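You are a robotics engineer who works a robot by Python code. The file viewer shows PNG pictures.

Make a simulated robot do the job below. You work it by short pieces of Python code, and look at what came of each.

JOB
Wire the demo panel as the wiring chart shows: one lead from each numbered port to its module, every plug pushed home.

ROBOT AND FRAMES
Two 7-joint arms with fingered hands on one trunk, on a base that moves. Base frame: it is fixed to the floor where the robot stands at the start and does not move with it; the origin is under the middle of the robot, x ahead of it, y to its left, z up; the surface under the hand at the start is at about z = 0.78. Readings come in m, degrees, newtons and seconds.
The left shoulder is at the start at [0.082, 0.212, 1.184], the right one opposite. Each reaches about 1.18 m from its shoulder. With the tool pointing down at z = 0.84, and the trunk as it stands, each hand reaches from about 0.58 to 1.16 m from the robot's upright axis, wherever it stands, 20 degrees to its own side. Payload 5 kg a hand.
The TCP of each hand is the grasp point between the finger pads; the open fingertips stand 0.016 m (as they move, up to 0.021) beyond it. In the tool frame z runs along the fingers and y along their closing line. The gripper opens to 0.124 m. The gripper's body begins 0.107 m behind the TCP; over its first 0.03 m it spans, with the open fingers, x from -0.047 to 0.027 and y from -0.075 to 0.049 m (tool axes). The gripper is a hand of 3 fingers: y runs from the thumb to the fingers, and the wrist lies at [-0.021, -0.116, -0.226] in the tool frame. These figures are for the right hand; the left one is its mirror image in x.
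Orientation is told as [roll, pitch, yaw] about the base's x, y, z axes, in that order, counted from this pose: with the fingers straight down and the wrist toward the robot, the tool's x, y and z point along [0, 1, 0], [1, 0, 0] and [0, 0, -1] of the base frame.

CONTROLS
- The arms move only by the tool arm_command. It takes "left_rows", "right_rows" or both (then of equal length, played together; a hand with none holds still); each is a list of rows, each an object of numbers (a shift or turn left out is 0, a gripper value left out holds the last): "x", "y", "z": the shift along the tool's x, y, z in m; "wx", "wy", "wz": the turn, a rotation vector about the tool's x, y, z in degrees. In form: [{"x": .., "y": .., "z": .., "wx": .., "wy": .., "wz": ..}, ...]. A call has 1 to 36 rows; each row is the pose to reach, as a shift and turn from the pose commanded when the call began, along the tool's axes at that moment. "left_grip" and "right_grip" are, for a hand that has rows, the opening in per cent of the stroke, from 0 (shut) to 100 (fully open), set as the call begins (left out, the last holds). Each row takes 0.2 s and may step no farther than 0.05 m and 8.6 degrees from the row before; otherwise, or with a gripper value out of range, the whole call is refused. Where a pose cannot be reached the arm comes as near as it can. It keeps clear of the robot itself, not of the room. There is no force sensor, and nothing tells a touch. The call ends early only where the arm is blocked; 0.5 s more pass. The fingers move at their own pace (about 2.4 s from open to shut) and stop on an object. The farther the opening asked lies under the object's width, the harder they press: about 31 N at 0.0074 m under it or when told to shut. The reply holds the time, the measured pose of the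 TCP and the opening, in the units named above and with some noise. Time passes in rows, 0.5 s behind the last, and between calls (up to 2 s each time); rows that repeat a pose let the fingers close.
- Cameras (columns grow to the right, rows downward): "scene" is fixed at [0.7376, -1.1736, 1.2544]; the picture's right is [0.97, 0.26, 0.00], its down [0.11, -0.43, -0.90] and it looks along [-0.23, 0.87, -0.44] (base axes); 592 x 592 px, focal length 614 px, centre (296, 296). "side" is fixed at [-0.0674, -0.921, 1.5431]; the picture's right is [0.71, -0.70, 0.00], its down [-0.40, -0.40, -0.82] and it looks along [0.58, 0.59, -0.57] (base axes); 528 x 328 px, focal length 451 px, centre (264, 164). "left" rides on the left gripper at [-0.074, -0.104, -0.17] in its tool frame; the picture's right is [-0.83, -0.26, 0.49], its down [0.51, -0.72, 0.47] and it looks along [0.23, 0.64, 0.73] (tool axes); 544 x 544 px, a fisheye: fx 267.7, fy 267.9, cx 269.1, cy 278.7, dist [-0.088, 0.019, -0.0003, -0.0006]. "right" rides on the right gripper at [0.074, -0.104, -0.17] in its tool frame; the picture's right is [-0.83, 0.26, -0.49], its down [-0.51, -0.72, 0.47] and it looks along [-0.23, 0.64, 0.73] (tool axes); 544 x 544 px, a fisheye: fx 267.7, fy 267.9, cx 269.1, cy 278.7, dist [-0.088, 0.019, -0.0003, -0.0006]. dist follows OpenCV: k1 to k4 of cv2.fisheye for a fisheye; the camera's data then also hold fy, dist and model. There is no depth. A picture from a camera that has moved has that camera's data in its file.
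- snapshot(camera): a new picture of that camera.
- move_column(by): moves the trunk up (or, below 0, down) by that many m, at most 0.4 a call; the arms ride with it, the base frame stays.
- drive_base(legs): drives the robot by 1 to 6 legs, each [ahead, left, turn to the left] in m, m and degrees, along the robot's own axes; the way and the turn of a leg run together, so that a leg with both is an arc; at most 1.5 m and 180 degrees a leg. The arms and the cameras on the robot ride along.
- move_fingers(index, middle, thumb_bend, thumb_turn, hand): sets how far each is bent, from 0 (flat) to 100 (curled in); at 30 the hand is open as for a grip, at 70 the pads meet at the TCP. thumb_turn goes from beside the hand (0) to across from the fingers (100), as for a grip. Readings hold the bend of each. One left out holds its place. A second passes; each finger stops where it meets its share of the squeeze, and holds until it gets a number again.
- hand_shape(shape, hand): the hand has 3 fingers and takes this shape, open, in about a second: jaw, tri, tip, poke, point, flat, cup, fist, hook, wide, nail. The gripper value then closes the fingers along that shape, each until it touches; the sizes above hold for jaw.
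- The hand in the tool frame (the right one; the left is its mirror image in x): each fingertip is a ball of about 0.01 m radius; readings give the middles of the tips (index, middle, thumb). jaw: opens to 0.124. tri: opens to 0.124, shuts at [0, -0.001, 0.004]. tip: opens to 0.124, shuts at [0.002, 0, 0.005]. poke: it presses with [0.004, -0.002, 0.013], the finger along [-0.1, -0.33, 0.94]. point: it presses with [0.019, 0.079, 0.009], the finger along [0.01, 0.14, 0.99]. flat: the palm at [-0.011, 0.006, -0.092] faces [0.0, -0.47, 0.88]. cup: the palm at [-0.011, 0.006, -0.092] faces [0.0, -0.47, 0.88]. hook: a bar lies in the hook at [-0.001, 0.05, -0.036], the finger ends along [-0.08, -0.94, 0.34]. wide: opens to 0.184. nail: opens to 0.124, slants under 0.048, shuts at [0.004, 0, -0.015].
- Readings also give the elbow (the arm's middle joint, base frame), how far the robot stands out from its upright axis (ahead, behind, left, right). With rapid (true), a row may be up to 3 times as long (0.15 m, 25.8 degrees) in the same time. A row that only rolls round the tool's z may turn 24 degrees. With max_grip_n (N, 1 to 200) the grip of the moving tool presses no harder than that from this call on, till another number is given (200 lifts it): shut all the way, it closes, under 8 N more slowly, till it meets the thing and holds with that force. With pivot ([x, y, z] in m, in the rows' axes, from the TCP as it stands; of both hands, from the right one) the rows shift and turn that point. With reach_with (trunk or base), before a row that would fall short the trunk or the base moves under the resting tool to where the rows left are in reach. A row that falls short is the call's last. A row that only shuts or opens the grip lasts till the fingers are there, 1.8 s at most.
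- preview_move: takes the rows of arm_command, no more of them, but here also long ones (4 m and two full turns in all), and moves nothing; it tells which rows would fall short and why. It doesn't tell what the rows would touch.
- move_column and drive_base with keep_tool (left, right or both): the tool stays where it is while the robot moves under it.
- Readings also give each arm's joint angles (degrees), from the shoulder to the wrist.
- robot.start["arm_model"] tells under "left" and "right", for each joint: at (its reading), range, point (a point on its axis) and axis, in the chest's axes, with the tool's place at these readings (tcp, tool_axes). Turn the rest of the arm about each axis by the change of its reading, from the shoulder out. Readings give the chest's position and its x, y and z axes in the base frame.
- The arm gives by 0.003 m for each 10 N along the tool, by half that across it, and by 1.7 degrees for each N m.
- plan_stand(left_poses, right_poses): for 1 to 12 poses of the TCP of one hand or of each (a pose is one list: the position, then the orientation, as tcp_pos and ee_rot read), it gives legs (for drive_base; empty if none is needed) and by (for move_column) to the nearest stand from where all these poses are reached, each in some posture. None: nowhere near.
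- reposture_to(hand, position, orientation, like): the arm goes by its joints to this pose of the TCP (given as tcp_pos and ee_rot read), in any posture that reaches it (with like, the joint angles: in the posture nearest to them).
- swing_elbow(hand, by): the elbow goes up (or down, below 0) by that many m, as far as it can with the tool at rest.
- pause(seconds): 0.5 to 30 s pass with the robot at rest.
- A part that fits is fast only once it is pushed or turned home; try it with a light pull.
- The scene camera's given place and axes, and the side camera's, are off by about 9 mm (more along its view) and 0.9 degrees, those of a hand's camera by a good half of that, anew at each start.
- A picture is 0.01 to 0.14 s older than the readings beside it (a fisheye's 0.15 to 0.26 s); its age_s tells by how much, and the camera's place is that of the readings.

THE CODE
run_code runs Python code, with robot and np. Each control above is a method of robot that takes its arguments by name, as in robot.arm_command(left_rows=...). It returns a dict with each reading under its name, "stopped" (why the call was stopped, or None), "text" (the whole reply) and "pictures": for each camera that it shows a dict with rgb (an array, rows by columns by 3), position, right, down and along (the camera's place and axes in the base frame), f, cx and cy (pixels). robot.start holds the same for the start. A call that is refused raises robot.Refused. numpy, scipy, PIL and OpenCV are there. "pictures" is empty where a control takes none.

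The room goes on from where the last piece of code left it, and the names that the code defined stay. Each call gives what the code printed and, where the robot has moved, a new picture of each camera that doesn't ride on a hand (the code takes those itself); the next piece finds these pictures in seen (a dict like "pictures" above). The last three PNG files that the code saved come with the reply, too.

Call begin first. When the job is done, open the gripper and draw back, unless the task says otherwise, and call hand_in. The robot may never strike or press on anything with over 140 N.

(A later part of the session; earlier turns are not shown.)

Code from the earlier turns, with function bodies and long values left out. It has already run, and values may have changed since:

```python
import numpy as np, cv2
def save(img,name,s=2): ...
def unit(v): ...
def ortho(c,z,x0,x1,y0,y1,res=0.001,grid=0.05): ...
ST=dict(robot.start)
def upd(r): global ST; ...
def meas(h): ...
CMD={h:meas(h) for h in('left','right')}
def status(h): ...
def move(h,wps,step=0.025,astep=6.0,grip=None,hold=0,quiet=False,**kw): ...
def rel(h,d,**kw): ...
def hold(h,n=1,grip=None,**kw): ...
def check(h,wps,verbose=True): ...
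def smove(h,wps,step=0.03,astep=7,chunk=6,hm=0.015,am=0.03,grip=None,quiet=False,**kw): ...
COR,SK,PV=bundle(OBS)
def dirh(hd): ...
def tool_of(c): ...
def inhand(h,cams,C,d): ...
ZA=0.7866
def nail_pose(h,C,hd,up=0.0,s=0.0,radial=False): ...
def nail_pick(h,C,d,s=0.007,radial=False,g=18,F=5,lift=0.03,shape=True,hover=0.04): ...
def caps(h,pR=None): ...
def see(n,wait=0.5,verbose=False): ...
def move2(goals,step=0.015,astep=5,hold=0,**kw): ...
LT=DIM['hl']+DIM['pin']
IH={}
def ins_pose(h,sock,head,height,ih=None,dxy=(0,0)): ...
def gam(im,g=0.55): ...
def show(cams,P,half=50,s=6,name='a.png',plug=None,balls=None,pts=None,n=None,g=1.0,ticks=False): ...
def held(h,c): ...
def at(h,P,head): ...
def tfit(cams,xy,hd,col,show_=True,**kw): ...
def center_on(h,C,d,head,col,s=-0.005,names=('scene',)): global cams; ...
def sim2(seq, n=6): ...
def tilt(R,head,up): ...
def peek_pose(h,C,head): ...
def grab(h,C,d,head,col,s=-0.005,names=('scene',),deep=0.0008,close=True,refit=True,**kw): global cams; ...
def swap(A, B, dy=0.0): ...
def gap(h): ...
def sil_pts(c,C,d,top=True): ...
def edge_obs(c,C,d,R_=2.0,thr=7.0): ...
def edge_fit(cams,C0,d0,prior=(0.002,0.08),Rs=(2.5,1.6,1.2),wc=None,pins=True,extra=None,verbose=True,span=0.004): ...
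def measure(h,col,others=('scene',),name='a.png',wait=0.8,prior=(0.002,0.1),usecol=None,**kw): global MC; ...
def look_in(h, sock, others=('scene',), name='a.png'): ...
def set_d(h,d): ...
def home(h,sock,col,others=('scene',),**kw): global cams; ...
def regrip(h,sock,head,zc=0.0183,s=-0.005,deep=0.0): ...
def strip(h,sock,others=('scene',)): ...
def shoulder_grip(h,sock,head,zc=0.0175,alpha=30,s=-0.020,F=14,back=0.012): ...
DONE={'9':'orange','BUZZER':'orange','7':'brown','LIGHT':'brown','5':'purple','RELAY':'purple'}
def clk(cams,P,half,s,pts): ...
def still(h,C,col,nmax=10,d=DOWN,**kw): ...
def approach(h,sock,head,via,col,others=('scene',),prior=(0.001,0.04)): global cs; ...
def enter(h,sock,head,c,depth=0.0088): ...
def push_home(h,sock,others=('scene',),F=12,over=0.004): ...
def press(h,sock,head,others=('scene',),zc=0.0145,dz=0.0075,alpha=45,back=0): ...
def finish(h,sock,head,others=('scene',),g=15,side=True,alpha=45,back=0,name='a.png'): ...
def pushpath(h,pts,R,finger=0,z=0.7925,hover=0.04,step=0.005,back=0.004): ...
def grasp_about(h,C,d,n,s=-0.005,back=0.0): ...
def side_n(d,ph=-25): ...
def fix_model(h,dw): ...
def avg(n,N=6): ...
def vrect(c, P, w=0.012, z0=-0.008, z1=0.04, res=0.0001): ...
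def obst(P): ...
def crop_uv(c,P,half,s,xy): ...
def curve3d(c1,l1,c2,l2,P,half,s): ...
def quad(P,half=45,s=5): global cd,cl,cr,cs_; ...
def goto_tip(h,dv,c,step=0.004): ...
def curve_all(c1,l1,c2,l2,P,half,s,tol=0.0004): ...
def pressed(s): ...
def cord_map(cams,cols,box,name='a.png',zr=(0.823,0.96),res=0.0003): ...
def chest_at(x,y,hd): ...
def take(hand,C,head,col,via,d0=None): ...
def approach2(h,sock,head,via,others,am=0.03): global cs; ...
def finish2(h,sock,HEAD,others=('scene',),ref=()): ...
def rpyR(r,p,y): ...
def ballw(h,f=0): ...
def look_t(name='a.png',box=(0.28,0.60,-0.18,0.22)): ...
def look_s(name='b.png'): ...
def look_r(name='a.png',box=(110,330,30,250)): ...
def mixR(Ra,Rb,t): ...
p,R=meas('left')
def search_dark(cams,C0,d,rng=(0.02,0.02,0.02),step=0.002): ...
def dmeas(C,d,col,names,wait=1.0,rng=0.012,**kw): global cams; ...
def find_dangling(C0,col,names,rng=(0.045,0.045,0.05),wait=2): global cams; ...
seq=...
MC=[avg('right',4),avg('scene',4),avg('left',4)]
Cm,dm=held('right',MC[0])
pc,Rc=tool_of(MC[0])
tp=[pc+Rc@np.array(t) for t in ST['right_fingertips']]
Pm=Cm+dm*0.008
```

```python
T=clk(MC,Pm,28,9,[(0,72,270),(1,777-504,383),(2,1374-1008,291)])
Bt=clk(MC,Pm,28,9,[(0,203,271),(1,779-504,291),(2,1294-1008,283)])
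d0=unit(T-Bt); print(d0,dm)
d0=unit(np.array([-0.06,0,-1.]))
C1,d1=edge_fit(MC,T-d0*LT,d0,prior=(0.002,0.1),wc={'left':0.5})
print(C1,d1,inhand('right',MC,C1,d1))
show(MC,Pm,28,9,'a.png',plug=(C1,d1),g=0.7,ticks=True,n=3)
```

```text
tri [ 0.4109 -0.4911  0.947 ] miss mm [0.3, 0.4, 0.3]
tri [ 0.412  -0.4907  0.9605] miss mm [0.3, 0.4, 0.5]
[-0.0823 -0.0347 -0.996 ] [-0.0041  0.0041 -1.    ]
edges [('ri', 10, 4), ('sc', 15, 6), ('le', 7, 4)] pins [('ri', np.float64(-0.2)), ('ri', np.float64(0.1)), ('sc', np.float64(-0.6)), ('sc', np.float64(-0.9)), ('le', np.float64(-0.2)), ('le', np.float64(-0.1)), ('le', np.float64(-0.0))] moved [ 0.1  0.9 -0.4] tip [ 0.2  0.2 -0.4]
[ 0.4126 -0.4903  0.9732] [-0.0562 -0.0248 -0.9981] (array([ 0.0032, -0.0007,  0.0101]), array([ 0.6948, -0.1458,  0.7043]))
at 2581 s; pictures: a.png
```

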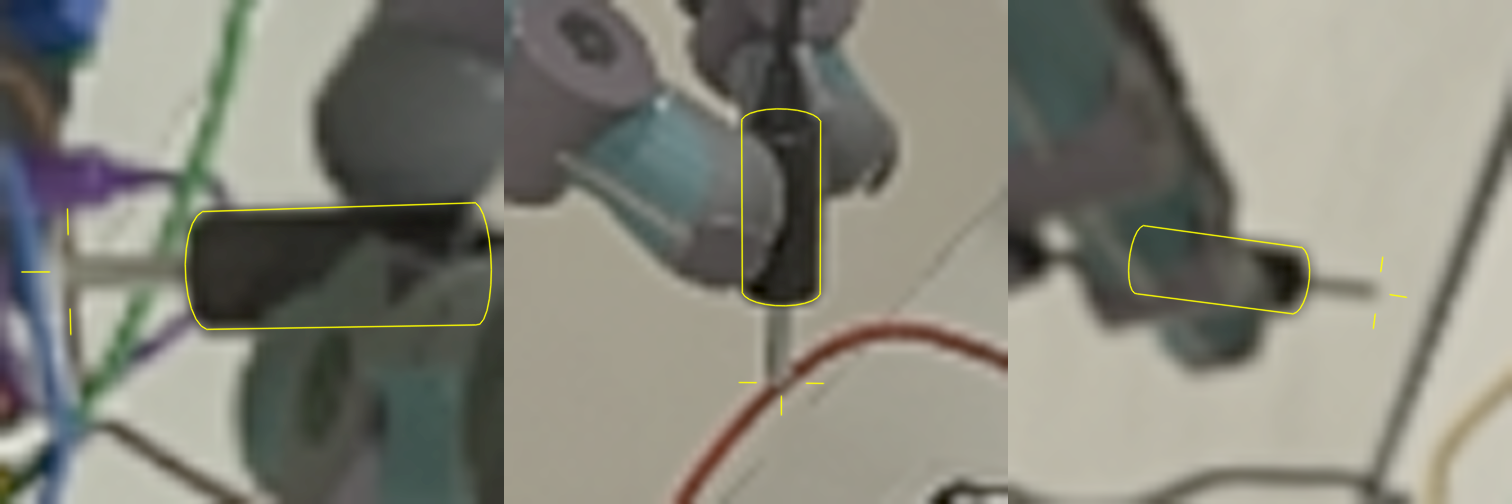

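```python
IH['right']=inhand('right',MC,C1,unit(np.array([-0.07,-0.027,-1.])))
print(check('right',[at('right',(0.39,-0.497,0.90),-10),ins_pose('right','DISPLAY',-10,0.0)],verbose=False))
ok=approach2('right','DISPLAY',-10,[(0.39,-0.497,0.90)],('scene','left'))
print(ok); status('right')
```

```text
{'hand': (0.024, 'panel'), 'arm': (0.08, 'mini'), 'aa': 0.101, 'ok': True, 'q': array([ 62.,  50., -85., 128.,  -8., -44.,  15.])}
tip-sock [0.4 0.  6.7] d [ 0.001  0.002 -1.   ] w 0.0063 nr 2
tip-sock [-1.6  0.8  0.9] d [-0.007  0.    -1.   ] w 0.0063 nr 2
model tip-sock [-1.5  0.7  1. ] nr 2 gap 0.0282
True
right p [ 0.3808 -0.4994  0.8598] rpy [-44.9, -8.6, 78.3] w 0.0063 q [60.9, 49.6, -84.3, 127.9, -7.1, -44.1, 14.3] elb [0.1, -1.0306, 1.08]
at 2589 s; pictures: scene, side, a.png
```

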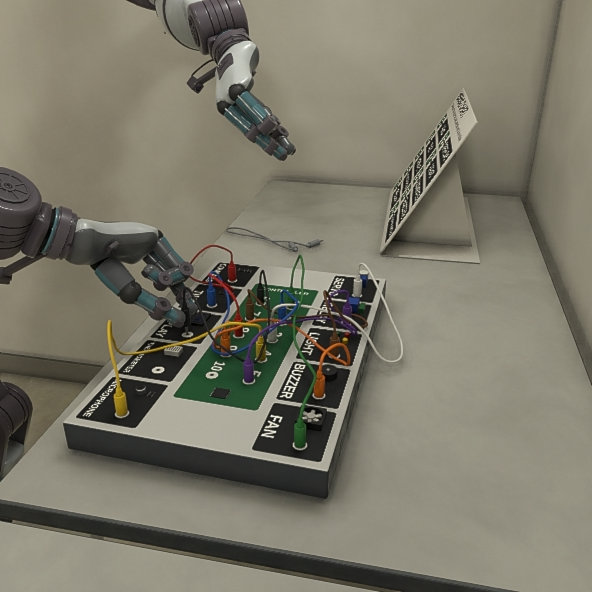

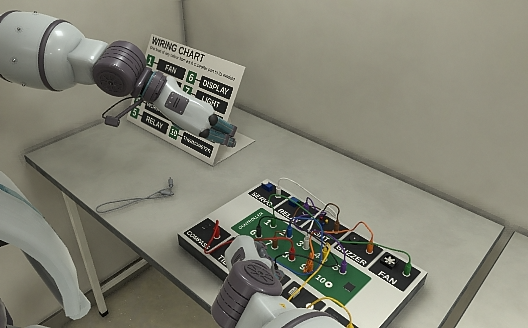

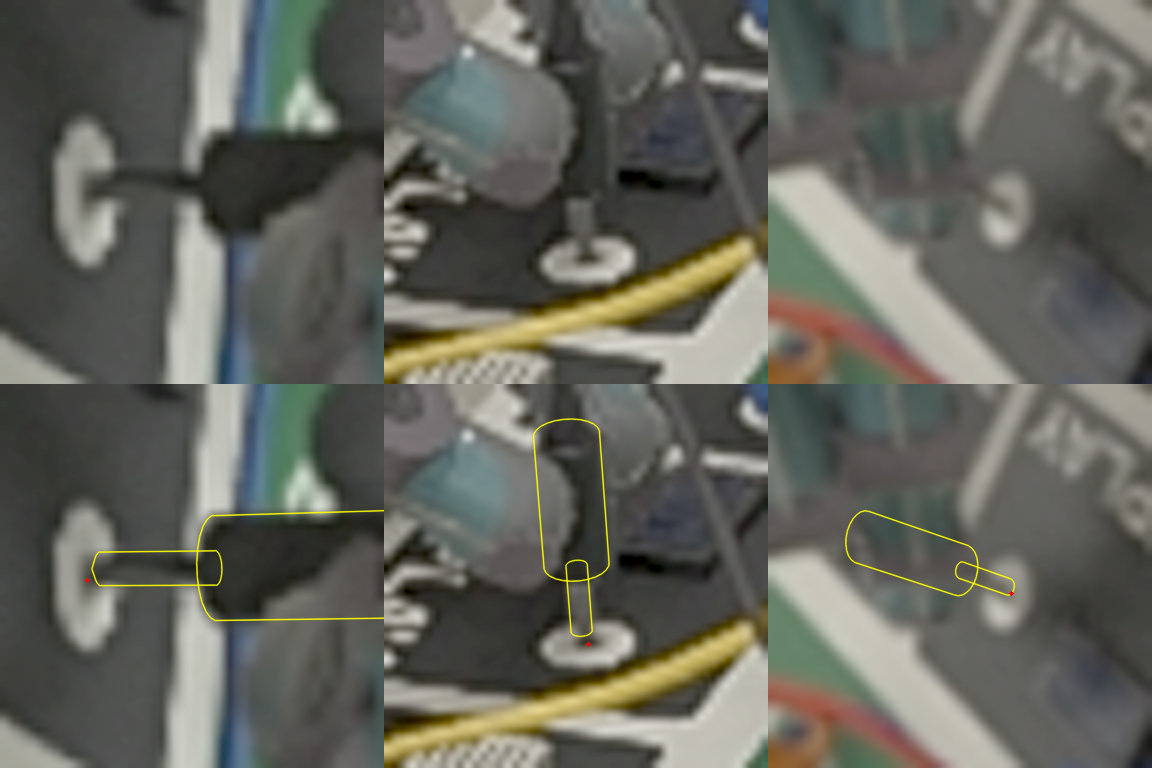

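```python
rel('right',[0.001,-0.0005,0.001],step=0.001,hold=1,quiet=True)
c=see('right',0.6); C_,d_=held('right',c); print(((C_+d_*LT-SK['DISPLAY'])*1000).round(1))
enter('right','DISPLAY',-10,c)
cs=look_in('right','DISPLAY',('scene','left'))
```

```text
[-0.3 -0.3  2. ]
model tip-sock [-0.8  0.6 -8.4] nr 1 gap 0.0271
at 2592 s; pictures: scene, side, a.png
```

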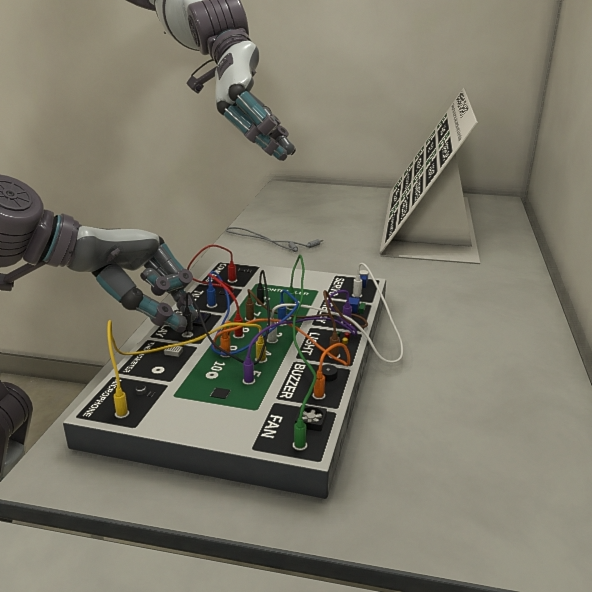

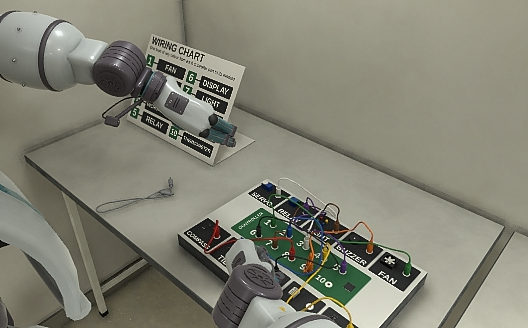

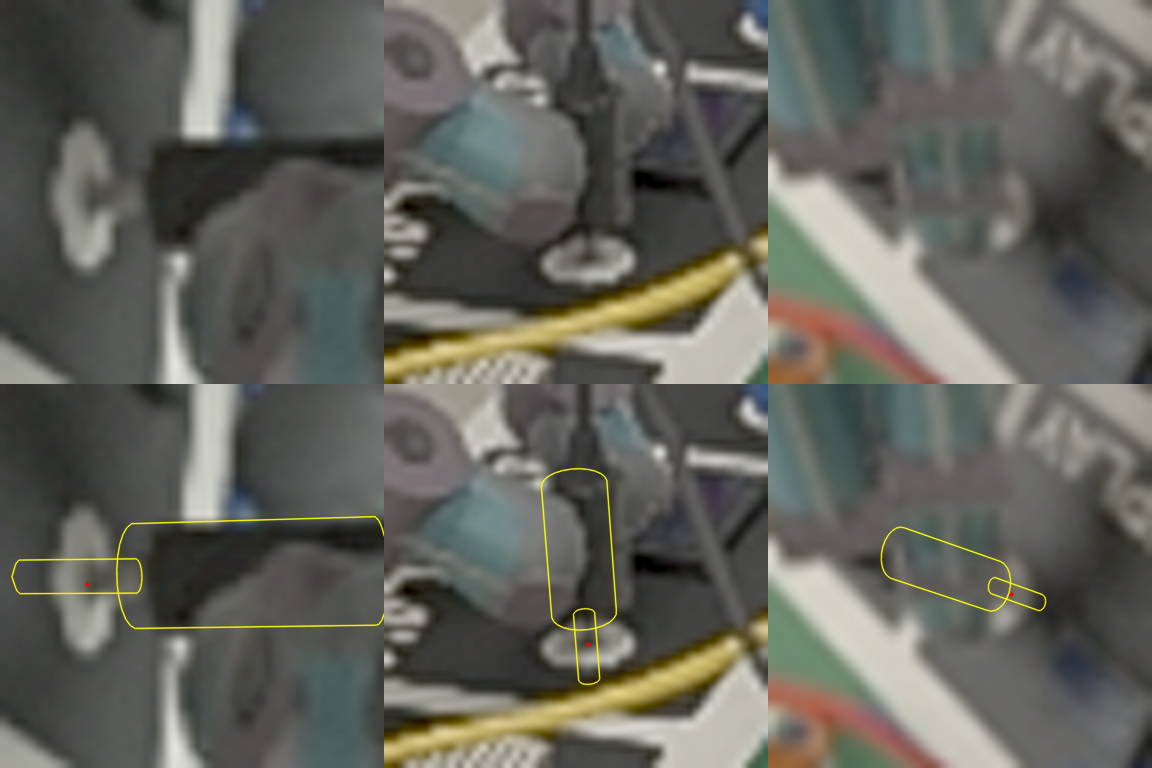

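```python
finish2('right','DISPLAY',-10,('scene',),('TILT','9'))
```

```text
model tip [ -0.6   0.4 -13.5] cmd-meas z -3.2 [ 0.002   0.0195  0.0058  0.0007 -0.0205  0.003 ]
shoulder err [-0.5 -0.2 -0.2] 2
gap 0.0228
model tip [ -0.1   0.  -11.5] cmd-meas z -3.0 [ 0.0035  0.0103  0.0054 -0.0017 -0.0125  0.0027]
  pushed 6.0 lag 3.5
  pushed 8.5 lag 3.7
model tip [ -0.8   0.4 -16.9] cmd-meas z -6.2 [ 0.0035  0.0103  0.0054 -0.0016 -0.0126  0.0031]
model tip [ -0.7  -0.3 -15.8] cmd-meas z -2.6 [ 0.0026  0.0193  0.0052 -0.0003 -0.0214  0.0026]
model tip [ -0.8  -0.3 -15.8] cmd-meas z -2.6 [ 0.0026  0.0193  0.0052 -0.0003 -0.0214  0.0026]
shoulder err [ 0.2  0.3 -0.7] 2
gap 0.0203
model tip [ -0.1  -0.  -11.6] cmd-meas z -3.4 [ 0.003   0.01    0.0051  0.0005 -0.011   0.0034]
  pushed 6.0 lag 4.0
model tip [ -0.4   1.6 -13.9] cmd-meas z -7.2 [ 0.0039  0.0079  0.0048 -0.0016 -0.0099  0.0034]
model tip [  0.4   1.3 -12.5] cmd-meas z -3.6 [ 0.0016  0.0189  0.0059 -0.0009 -0.0197  0.0023]
at 2621 s; pictures: scene, side, b.png, c.png, a.png
```

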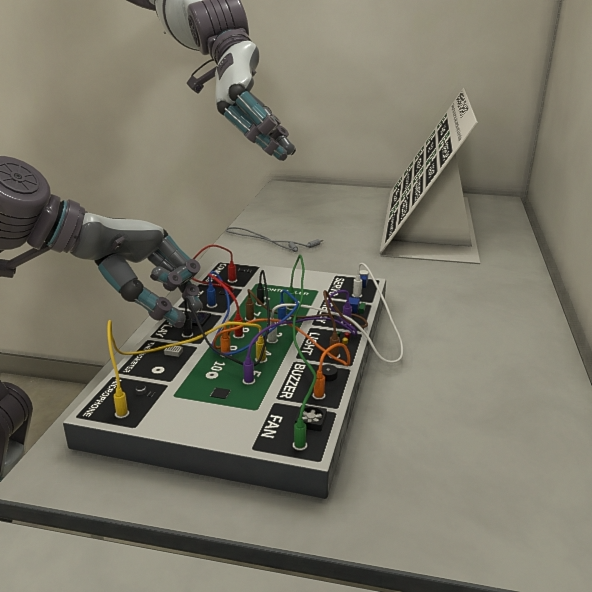

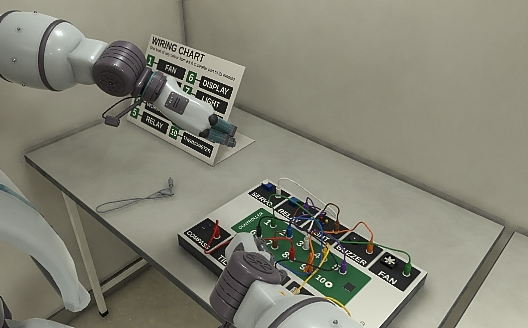

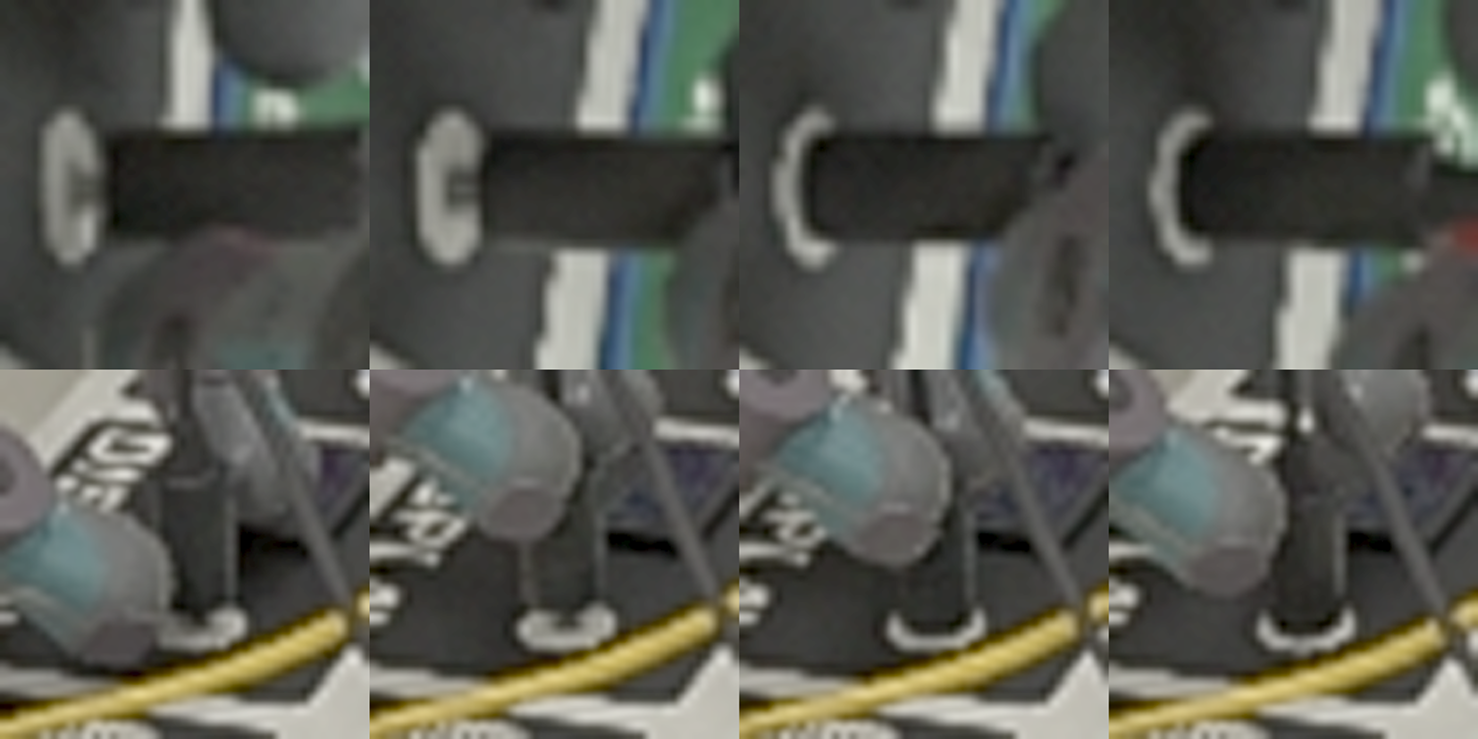

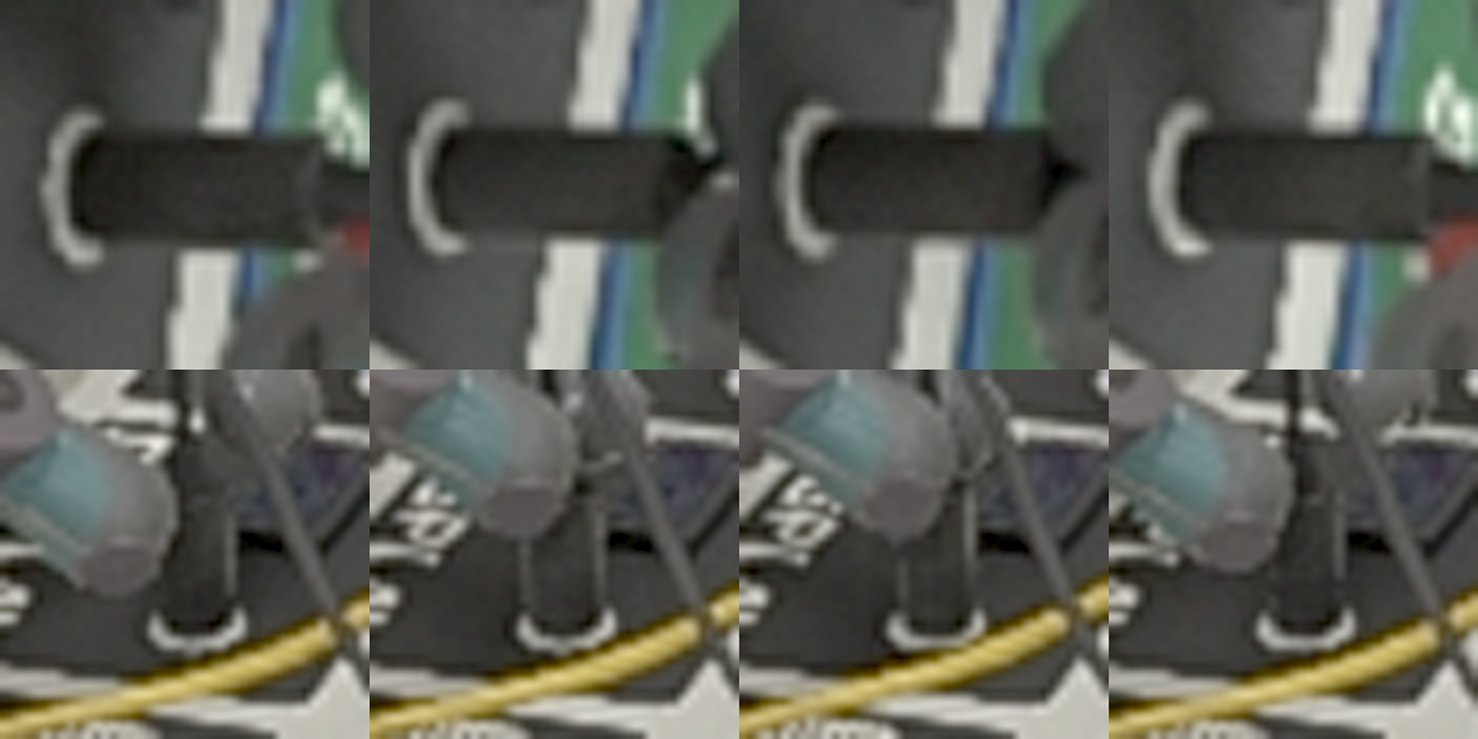

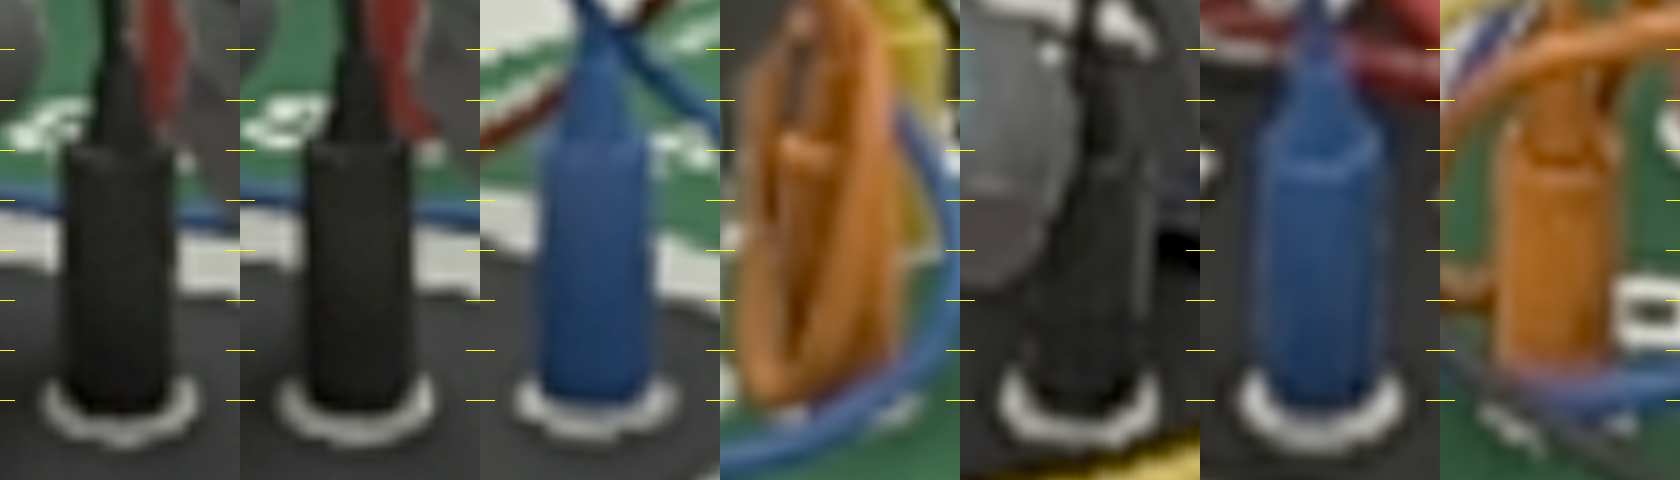

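```python
DONE['DISPLAY']='black'
g=(CMD['right'][0]-dirh(-10)*0.05+[0,0,0.02],CMD['right'][1])
print(check('right',[g],verbose=False))
move('right',[g],step=0.005,quiet=True)
lc=avg('left',3); rc=avg('right',3); sc=avg('scene',3)
show([lc,rc,sc],SK['DISPLAY']+[0,0,0.04],half=80,s=3.3,name='a.png',g=0.7)
```

```text
{'hand': (0.036, 'panel'), 'arm': (0.105, 'mini'), 'aa': 0.169, 'ok': True, 'q': array([ 62.,  49., -87., 135.,  -6., -54.,  12.])}
at 2624 s; pictures: scene, side, a.png
```

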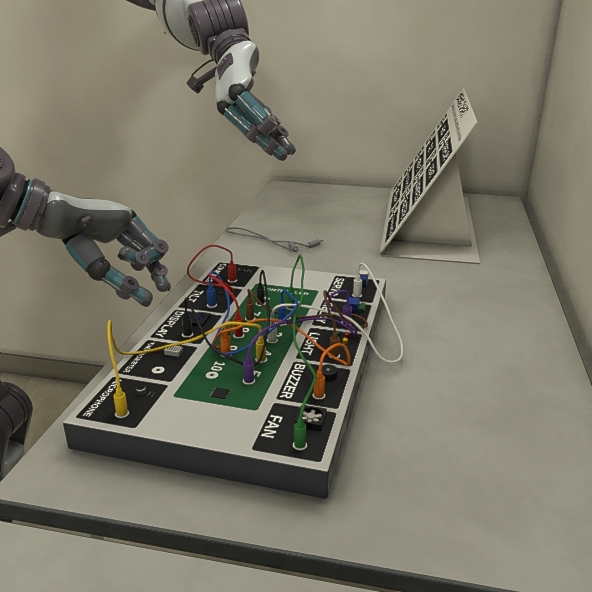

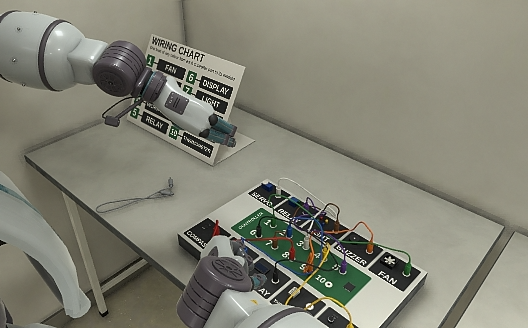

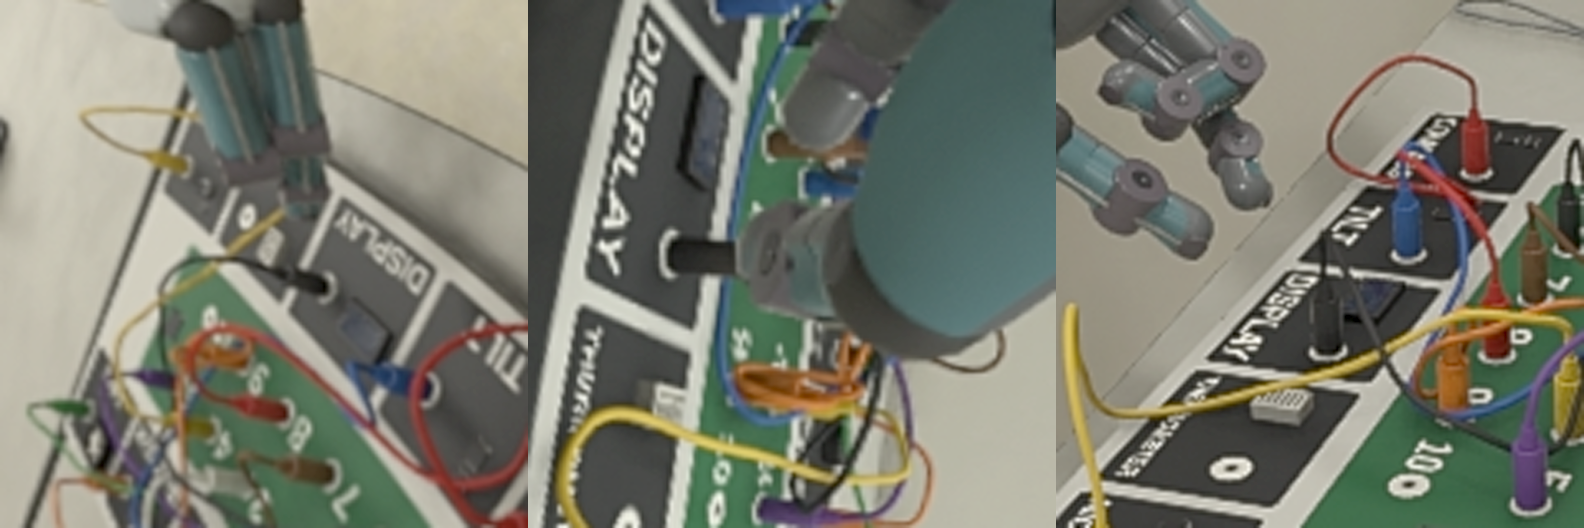

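```python
w=[(CMD['right'][0]+[0.02,0,0.10],CMD['right'][1]),at('right',(0.47,-0.60,1.0),-10)]
print(check('right',w,verbose=False))
smove('right',w,step=0.015)
hold('right',2)
lc=avg('left',4); rc=avg('right',4); sc=avg('scene',4); sd=avg('side',4)
show([rc,lc,sc,sd],SK['10']+[-0.02,0,0.02],half=60,s=4,name='a.png',g=0.7,pts=[SK['10'],SK['THERMOMETER']],n=2)
try:
    cord_map([rc,lc,sc,sd],['yellow','blue'],(0.32,0.54,-0.70,-0.48),name='b.png')
except Exception as e: print('ERR',e)
```

```text
{'hand': (0.071, 'panel'), 'arm': (0.081, 'mini'), 'aa': 0.111, 'ok': True, 'q': array([ 86.,  62., -81., 131.,  34., -42.,  -4.])}
right p [ 0.4676 -0.6007  1.0533] rpy [-45.1, -5.2, 78.3] w 0.0213 q [86.3, 62.2, -81.5, 131.3, 33.4, -41.2, -3.9] elb [0.1052, -1.0944, 1.236]
   arm (0.135, 'mini') hand (0.221, 'panel') aa 0.179
ERR too many values to unpack (expected 2)
at 2630 s; pictures: scene, side, a.png
```

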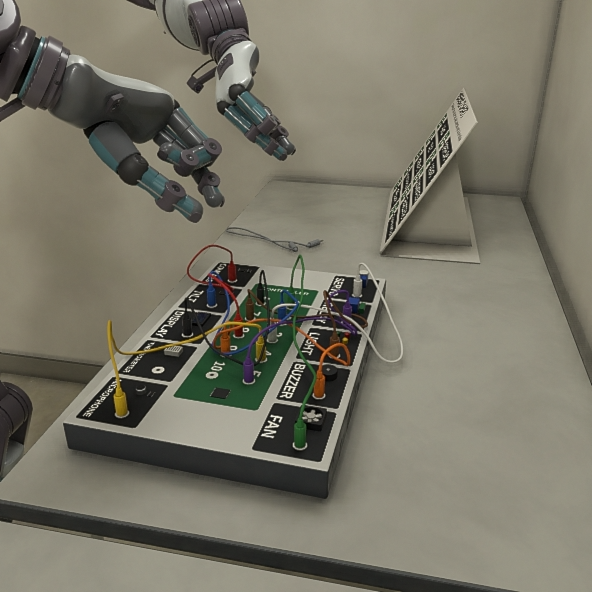

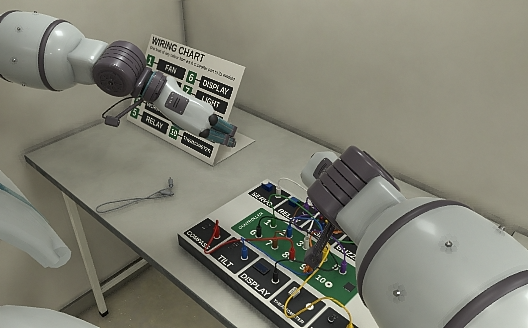

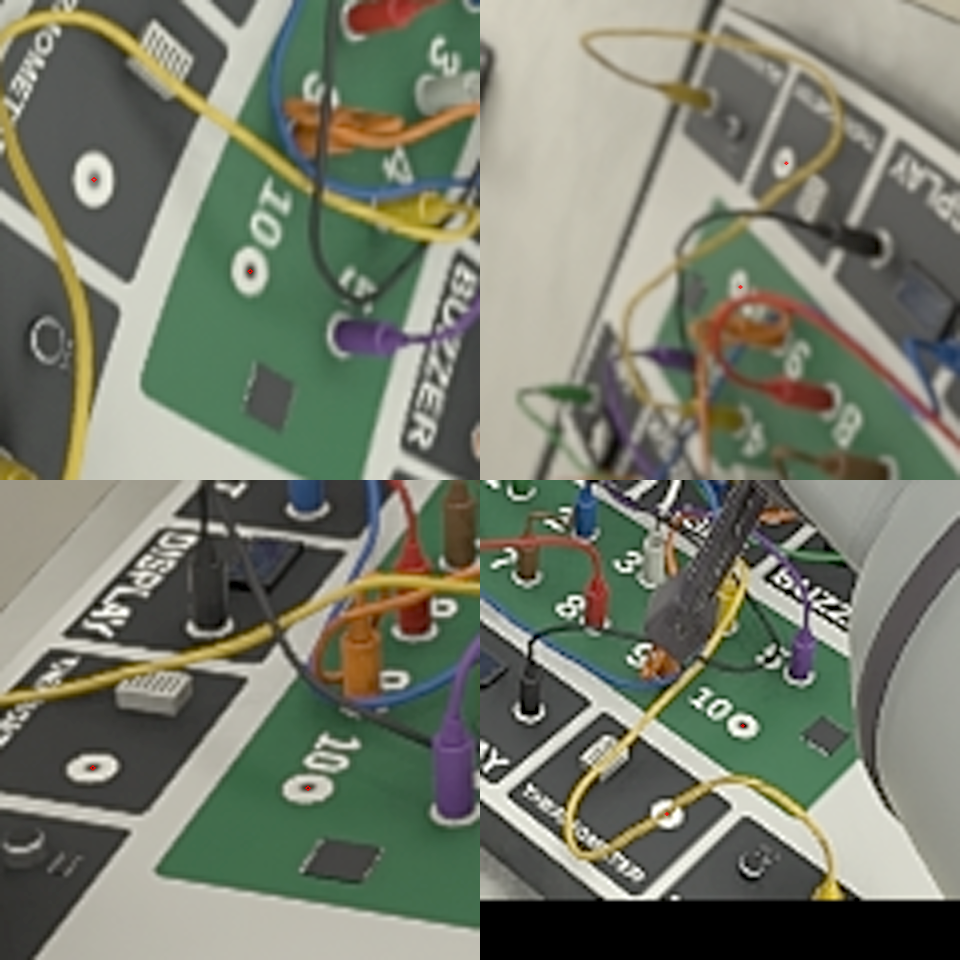

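```python
P_=SK['10']+[-0.02,0,0.02]
l_r=[(332,0),(325,80),(318,180),(318,240),(335,285),(365,303),(400,272),(440,238)]
l_s=[(215,10),(240,70),(265,130),(295,185),(330,217),(380,245),(430,265)]
X=curve3d(rc,l_r,sc,l_s,P_,60,4); print(X)
l_r=[(60,18),(110,35),(180,100),(240,150),(300,195),(370,222),(440,236)]
l_s=[(0,215),(100,195),(200,172),(280,133),(340,108),(400,101),(470,108)]
X=curve3d(rc,l_r,sc,l_s,P_,60,4); print(X)
print(SK['10'],SK['THERMOMETER'])
```

```text
[[ 0.4063 -0.5239  0.887   0.0001]
 [ 0.4197 -0.5407  0.8819  0.0001]
 [ 0.4373 -0.5617  0.8733  0.0001]
 [ 0.4663 -0.5645  0.843   0.0001]
 [ 0.4539 -0.5861  0.878   0.    ]
 [ 0.4498 -0.5929  0.8998  0.0001]
 [ 0.4391 -0.589   0.9231  0.    ]
 [ 0.4379 -0.5822  0.9289  0.0104]]
[[ 0.3505 -0.5607  0.828   0.0002]
 [ 0.3676 -0.5549  0.8318  0.0001]
 [ 0.3955 -0.5597  0.845   0.0003]
 [ 0.4172 -0.5632  0.856   0.0003]
 [ 0.4357 -0.5675  0.8696  0.0001]
 [ 0.4559 -0.5646  0.8812  0.    ]
 [ 0.4803 -0.5555  0.8862  0.0001]]
[ 0.4568 -0.5811  0.8231] [ 0.388  -0.5894  0.8231]
at 2630 s; pictures: none, as the robot has not moved
```

```python
l_r=[(332,0),(325,80),(318,180),(318,240),(335,285),(365,303),(400,272),(440,238)]
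l_d=[(50,170),(60,155),(100,148),(150,155),(190,172),(220,185),(250,191),(280,185),(298,170),(285,140),(265,110)]
print(curve3d(rc,l_r,sd,l_d,P_,60,4))
l_l=[(340,228),(300,215),(260,212),(220,228),(198,265),(202,310),(210,345)]
print(curve3d(sc,[(215,10),(240,70),(265,130),(295,185),(330,217),(380,245),(430,265)],sd,l_d,P_,60,4))
```

```text
[[ 0.4103 -0.5193  0.8797  0.0002]
 [ 0.4189 -0.5413  0.8832  0.0003]
 [ 0.458  -0.5472  0.8415  0.0003]
 [ 0.4664 -0.5646  0.843   0.0003]
 [ 0.4722 -0.5771  0.8529  0.0001]
 [ 0.4906 -0.5742  0.8481  0.    ]
 [ 0.5115 -0.5519  0.8356  0.    ]
 [ 0.4882 -0.5517  0.8766  0.0013]]
[[ 0.4388 -0.5913  0.9289  0.0002]
 [ 0.4212 -0.542   0.8809  0.0002]
 [ 0.4354 -0.5572  0.8697  0.0001]
 [ 0.4551 -0.5806  0.8667  0.    ]
 [ 0.4606 -0.5678  0.8492  0.001 ]
 [ 0.4711 -0.5551  0.8326  0.    ]
 [ 0.4795 -0.534   0.8135  0.    ]]
at 2630 s; pictures: none, as the robot has not moved
```

```python
smove('right',[at('right',(0.50,-0.72,1.0),-10)],step=0.02,quiet=True)
sc=avg('scene',4); sd=avg('side',4)
Cg=np.array([0.46,-0.04,ZA])
g=nail_pose('left',Cg,60,up=0.09,s=0.004)
w=[(np.array([0.47,-0.18,1.06]),mixR(CMD['left'][1],g[1],0.5)),(g[0]+[0,0,0.1],g[1]),g]
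print(check('left',w,verbose=False))
o1=ortho(sc,ZA,0.22,0.60,-0.2,0.1,res=0.0005); o2=ortho(sd,ZA,0.22,0.60,-0.2,0.1,res=0.0005)
save(np.hstack([gam(o1),gam(o2)]),'a.png',1)
```

```text
{'hand': (0.102, 'table'), 'arm': (0.15, 'lwall'), 'aa': 0.321, 'ok': True, 'q': array([ 77.,  78., -83., 103.,  74., -32.,   5.])}
at 2633 s; pictures: scene, side, a.png
```

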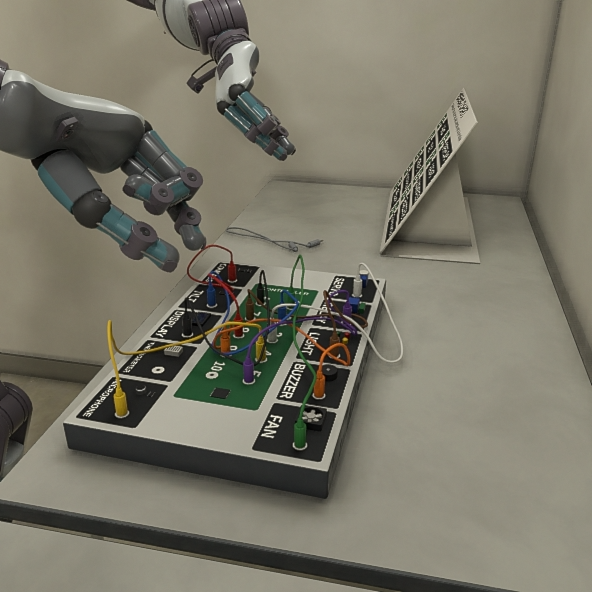

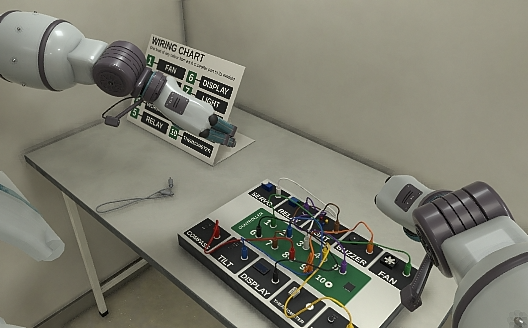

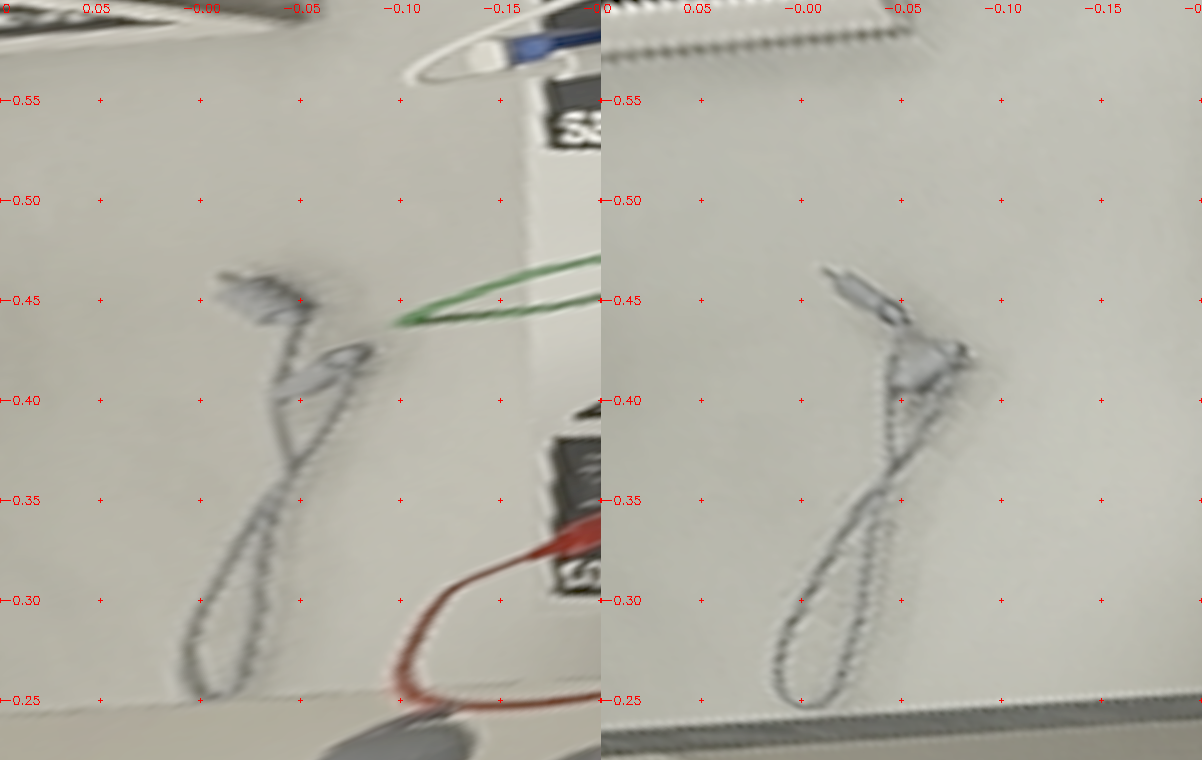

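```python
A='left';B='right';col='grey'
Cg=np.array([0.452,-0.032,ZA])
g=nail_pose('left',Cg,55,up=0.07,s=0.004)
w=[(np.array([0.47,-0.18,1.06]),mixR(CMD['left'][1],g[1],0.5)),(g[0]+[0,0,0.1],g[1]),g]
print(check('left',w,verbose=False))
smove('left',w,step=0.025)
upd(robot.hand_shape(shape='nail',hand='left'))
hold('left',3,17,max_grip_n=5)
cam=see('left',0.6)
C,d=tfit([cam],Cg[:2],55,'grey')
save(gam(ortho(cam,ZA,0.34,0.54,-0.13,0.07,res=0.00025)),'b.png',1)
print(cam.get('nr'),meas('left')[0]-tool_of(cam)[0])
```

```text
{'hand': (0.083, 'table'), 'arm': (0.149, 'lwall'), 'aa': 0.321, 'ok': True, 'q': array([ 77.,  78., -85., 101.,  83., -29.,  -7.])}
left p [ 0.4549 -0.0273  0.8453] rpy [-0.3, 0.0, -29.8] w 0.0204 q [76.4, 77.8, -85.2, 101.3, 82.5, -29.3, -6.8] elb [-0.0104, 0.1973, 1.2586]
   arm (0.159, 'lwall') hand (0.084, 'table') aa 0.465
grey C [ 0.4501 -0.0329  0.7866] hd 57.6
None [-0.0011 -0.0017  0.0003]
at 2642 s; pictures: scene, side, a.png, b.png
```

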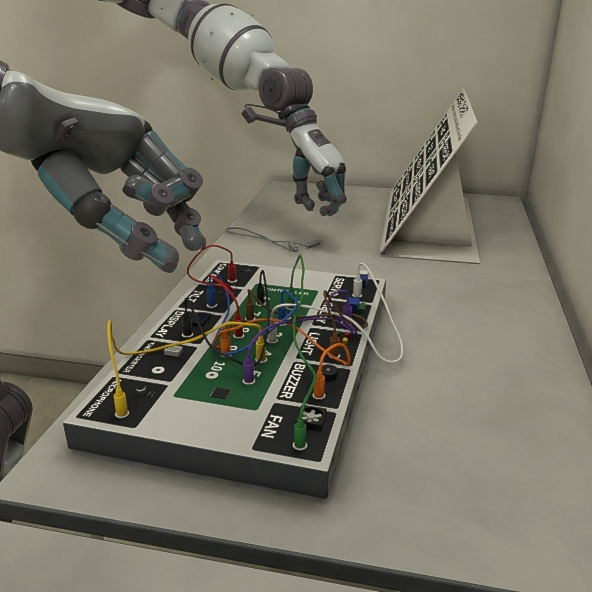

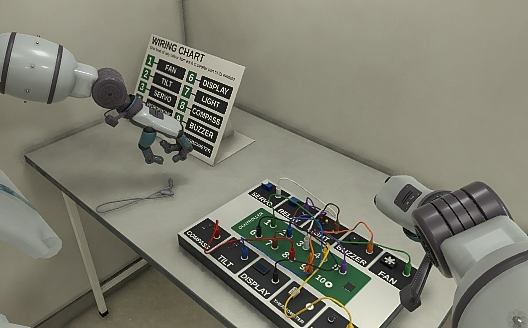

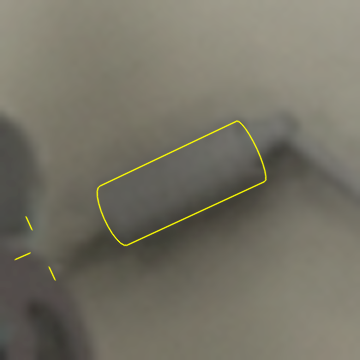

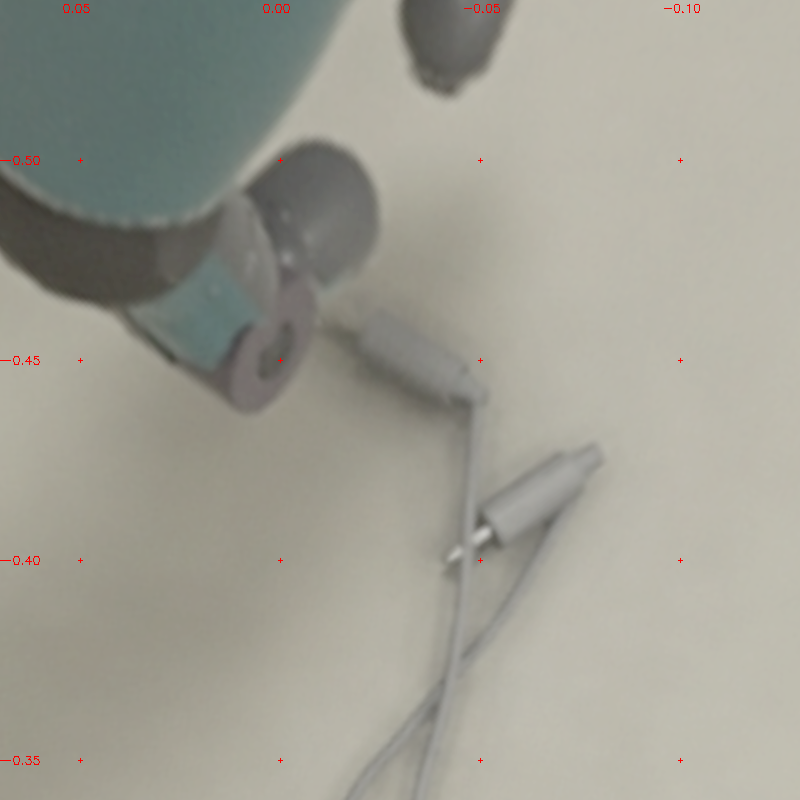

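```python
off=meas('left')[0]-tool_of(cam)[0]
ok=nail_pick('left',C+off*[1,1,0],d,s=0.004,g=17,shape=False)
print(ok,gap('left'))
lc=see('left',0.5); p,R=tool_of(lc)
show([lc,see('scene',0),see('side',0)],p+R@np.array([-0.004,0,-0.015]),half=45,s=5,name='a.png')
```

```text
left p [ 0.4533 -0.031   0.8146] rpy [-0.2, 0.1, -27.5] w 0.0212 q [74.0, 76.3, -85.8, 100.3, 76.8, -26.5, -0.5] elb [-0.0002, 0.1918, 1.2438]
   arm (0.163, 'lwall') hand (0.054, 'table') aa 0.465
Traceback (most recent call last):
  File "code362", line 2, in <module>
    ok=nail_pick('left',C+off*[1,1,0],d,s=0.004,g=17,shape=False)
  File "code41", line 15, in nail_pick
    t=tips(h); print('tips z',t[[0,2],2],'mid-C',((t[0]+t[2])/2-C-d*s)*1000)
TypeError: 'list' object is not callable
at 2645 s; pictures: scene, side
```

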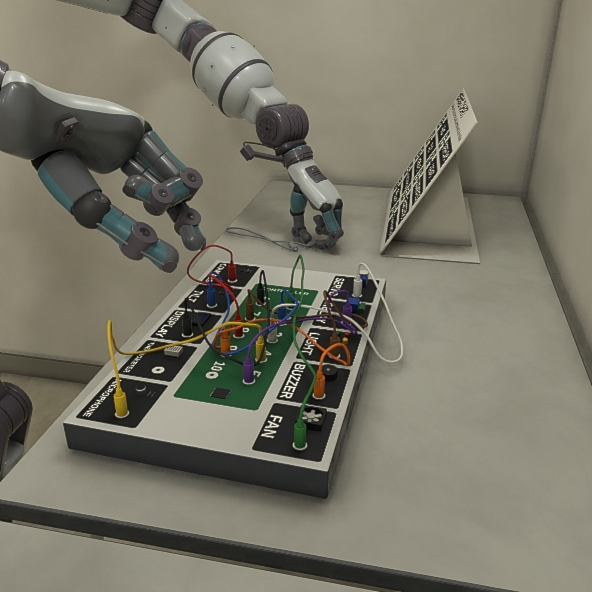

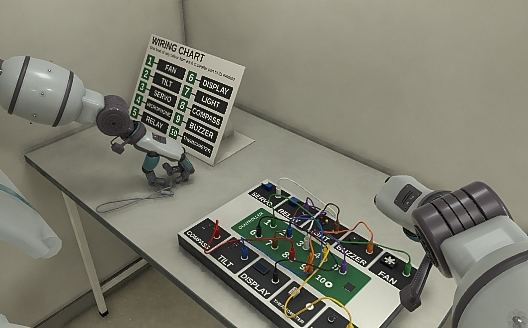

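```python
def tips(h):
    p,R=meas(h); return p+np.array(ST[h+'_fingertips'])@R.T
import dis, types
mine=set('sc sd lc o1 o2 o3 im Rot R0_ rpyR Rp Ppin wps rc ballw tb Pb d RL look_t wr wl look_s look_r mixR Slerp Rpark p R pc Rc C0 d0 res C1 d1 C sc_ gp f n g r seq s ok c C_ d_ e h w S3 Cm dm tp Pm T Bt P_ l_r l_s X l_d l_l Cg cam off hd xy P yaw Rq g2 dz Image time'.split())
def globs(co):
    o={i.argval for i in dis.get_instructions(co) if i.opname in('LOAD_GLOBAL','LOAD_NAME')}
    for k in co.co_consts:
        if isinstance(k,types.CodeType): o|=globs(k)
    return o
for nm_,fn_ in list(globals().items()):
    if isinstance(fn_,types.FunctionType) and fn_.__globals__ is globals():
        cl=globs(fn_.__code__)&mine
        if cl: print(nm_,cl)
t_=tips('left'); Ct=C+off*[1,1,0]
print('tips z',t_[[0,2],2],'mid-C',((t_[0]+t_[2])/2-Ct-d*0.004)*1000)
lc=see('left',0.5); p,R=tool_of(lc)
show([lc,see('scene',0),see('side',0)],C,half=45,s=5,name='a.png',plug=(C,d))
```

```text
save {'Image'}
rpy2R {'Rot'}
R2rpy {'Rot'}
path_rows {'Rot'}
torows {'Rot'}
move {'Rot'}
ik {'Rot'}
adj {'Rot'}
mount {'Rot'}
observer {'Rot'}
rec {'C'}
move2 {'Rot'}
ik_e {'Rot'}
rec3 {'C'}
sim2 {'Rot'}
rpyR {'R0_', 'Rot'}
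look_s {'Image'}
look_r {'Image'}
mixR {'Slerp', 'Rot'}
tips z [0.79   0.7914] mid-C [ 0.1041 -1.985   4.0704]
at 2646 s; pictures: scene, side, a.png
```

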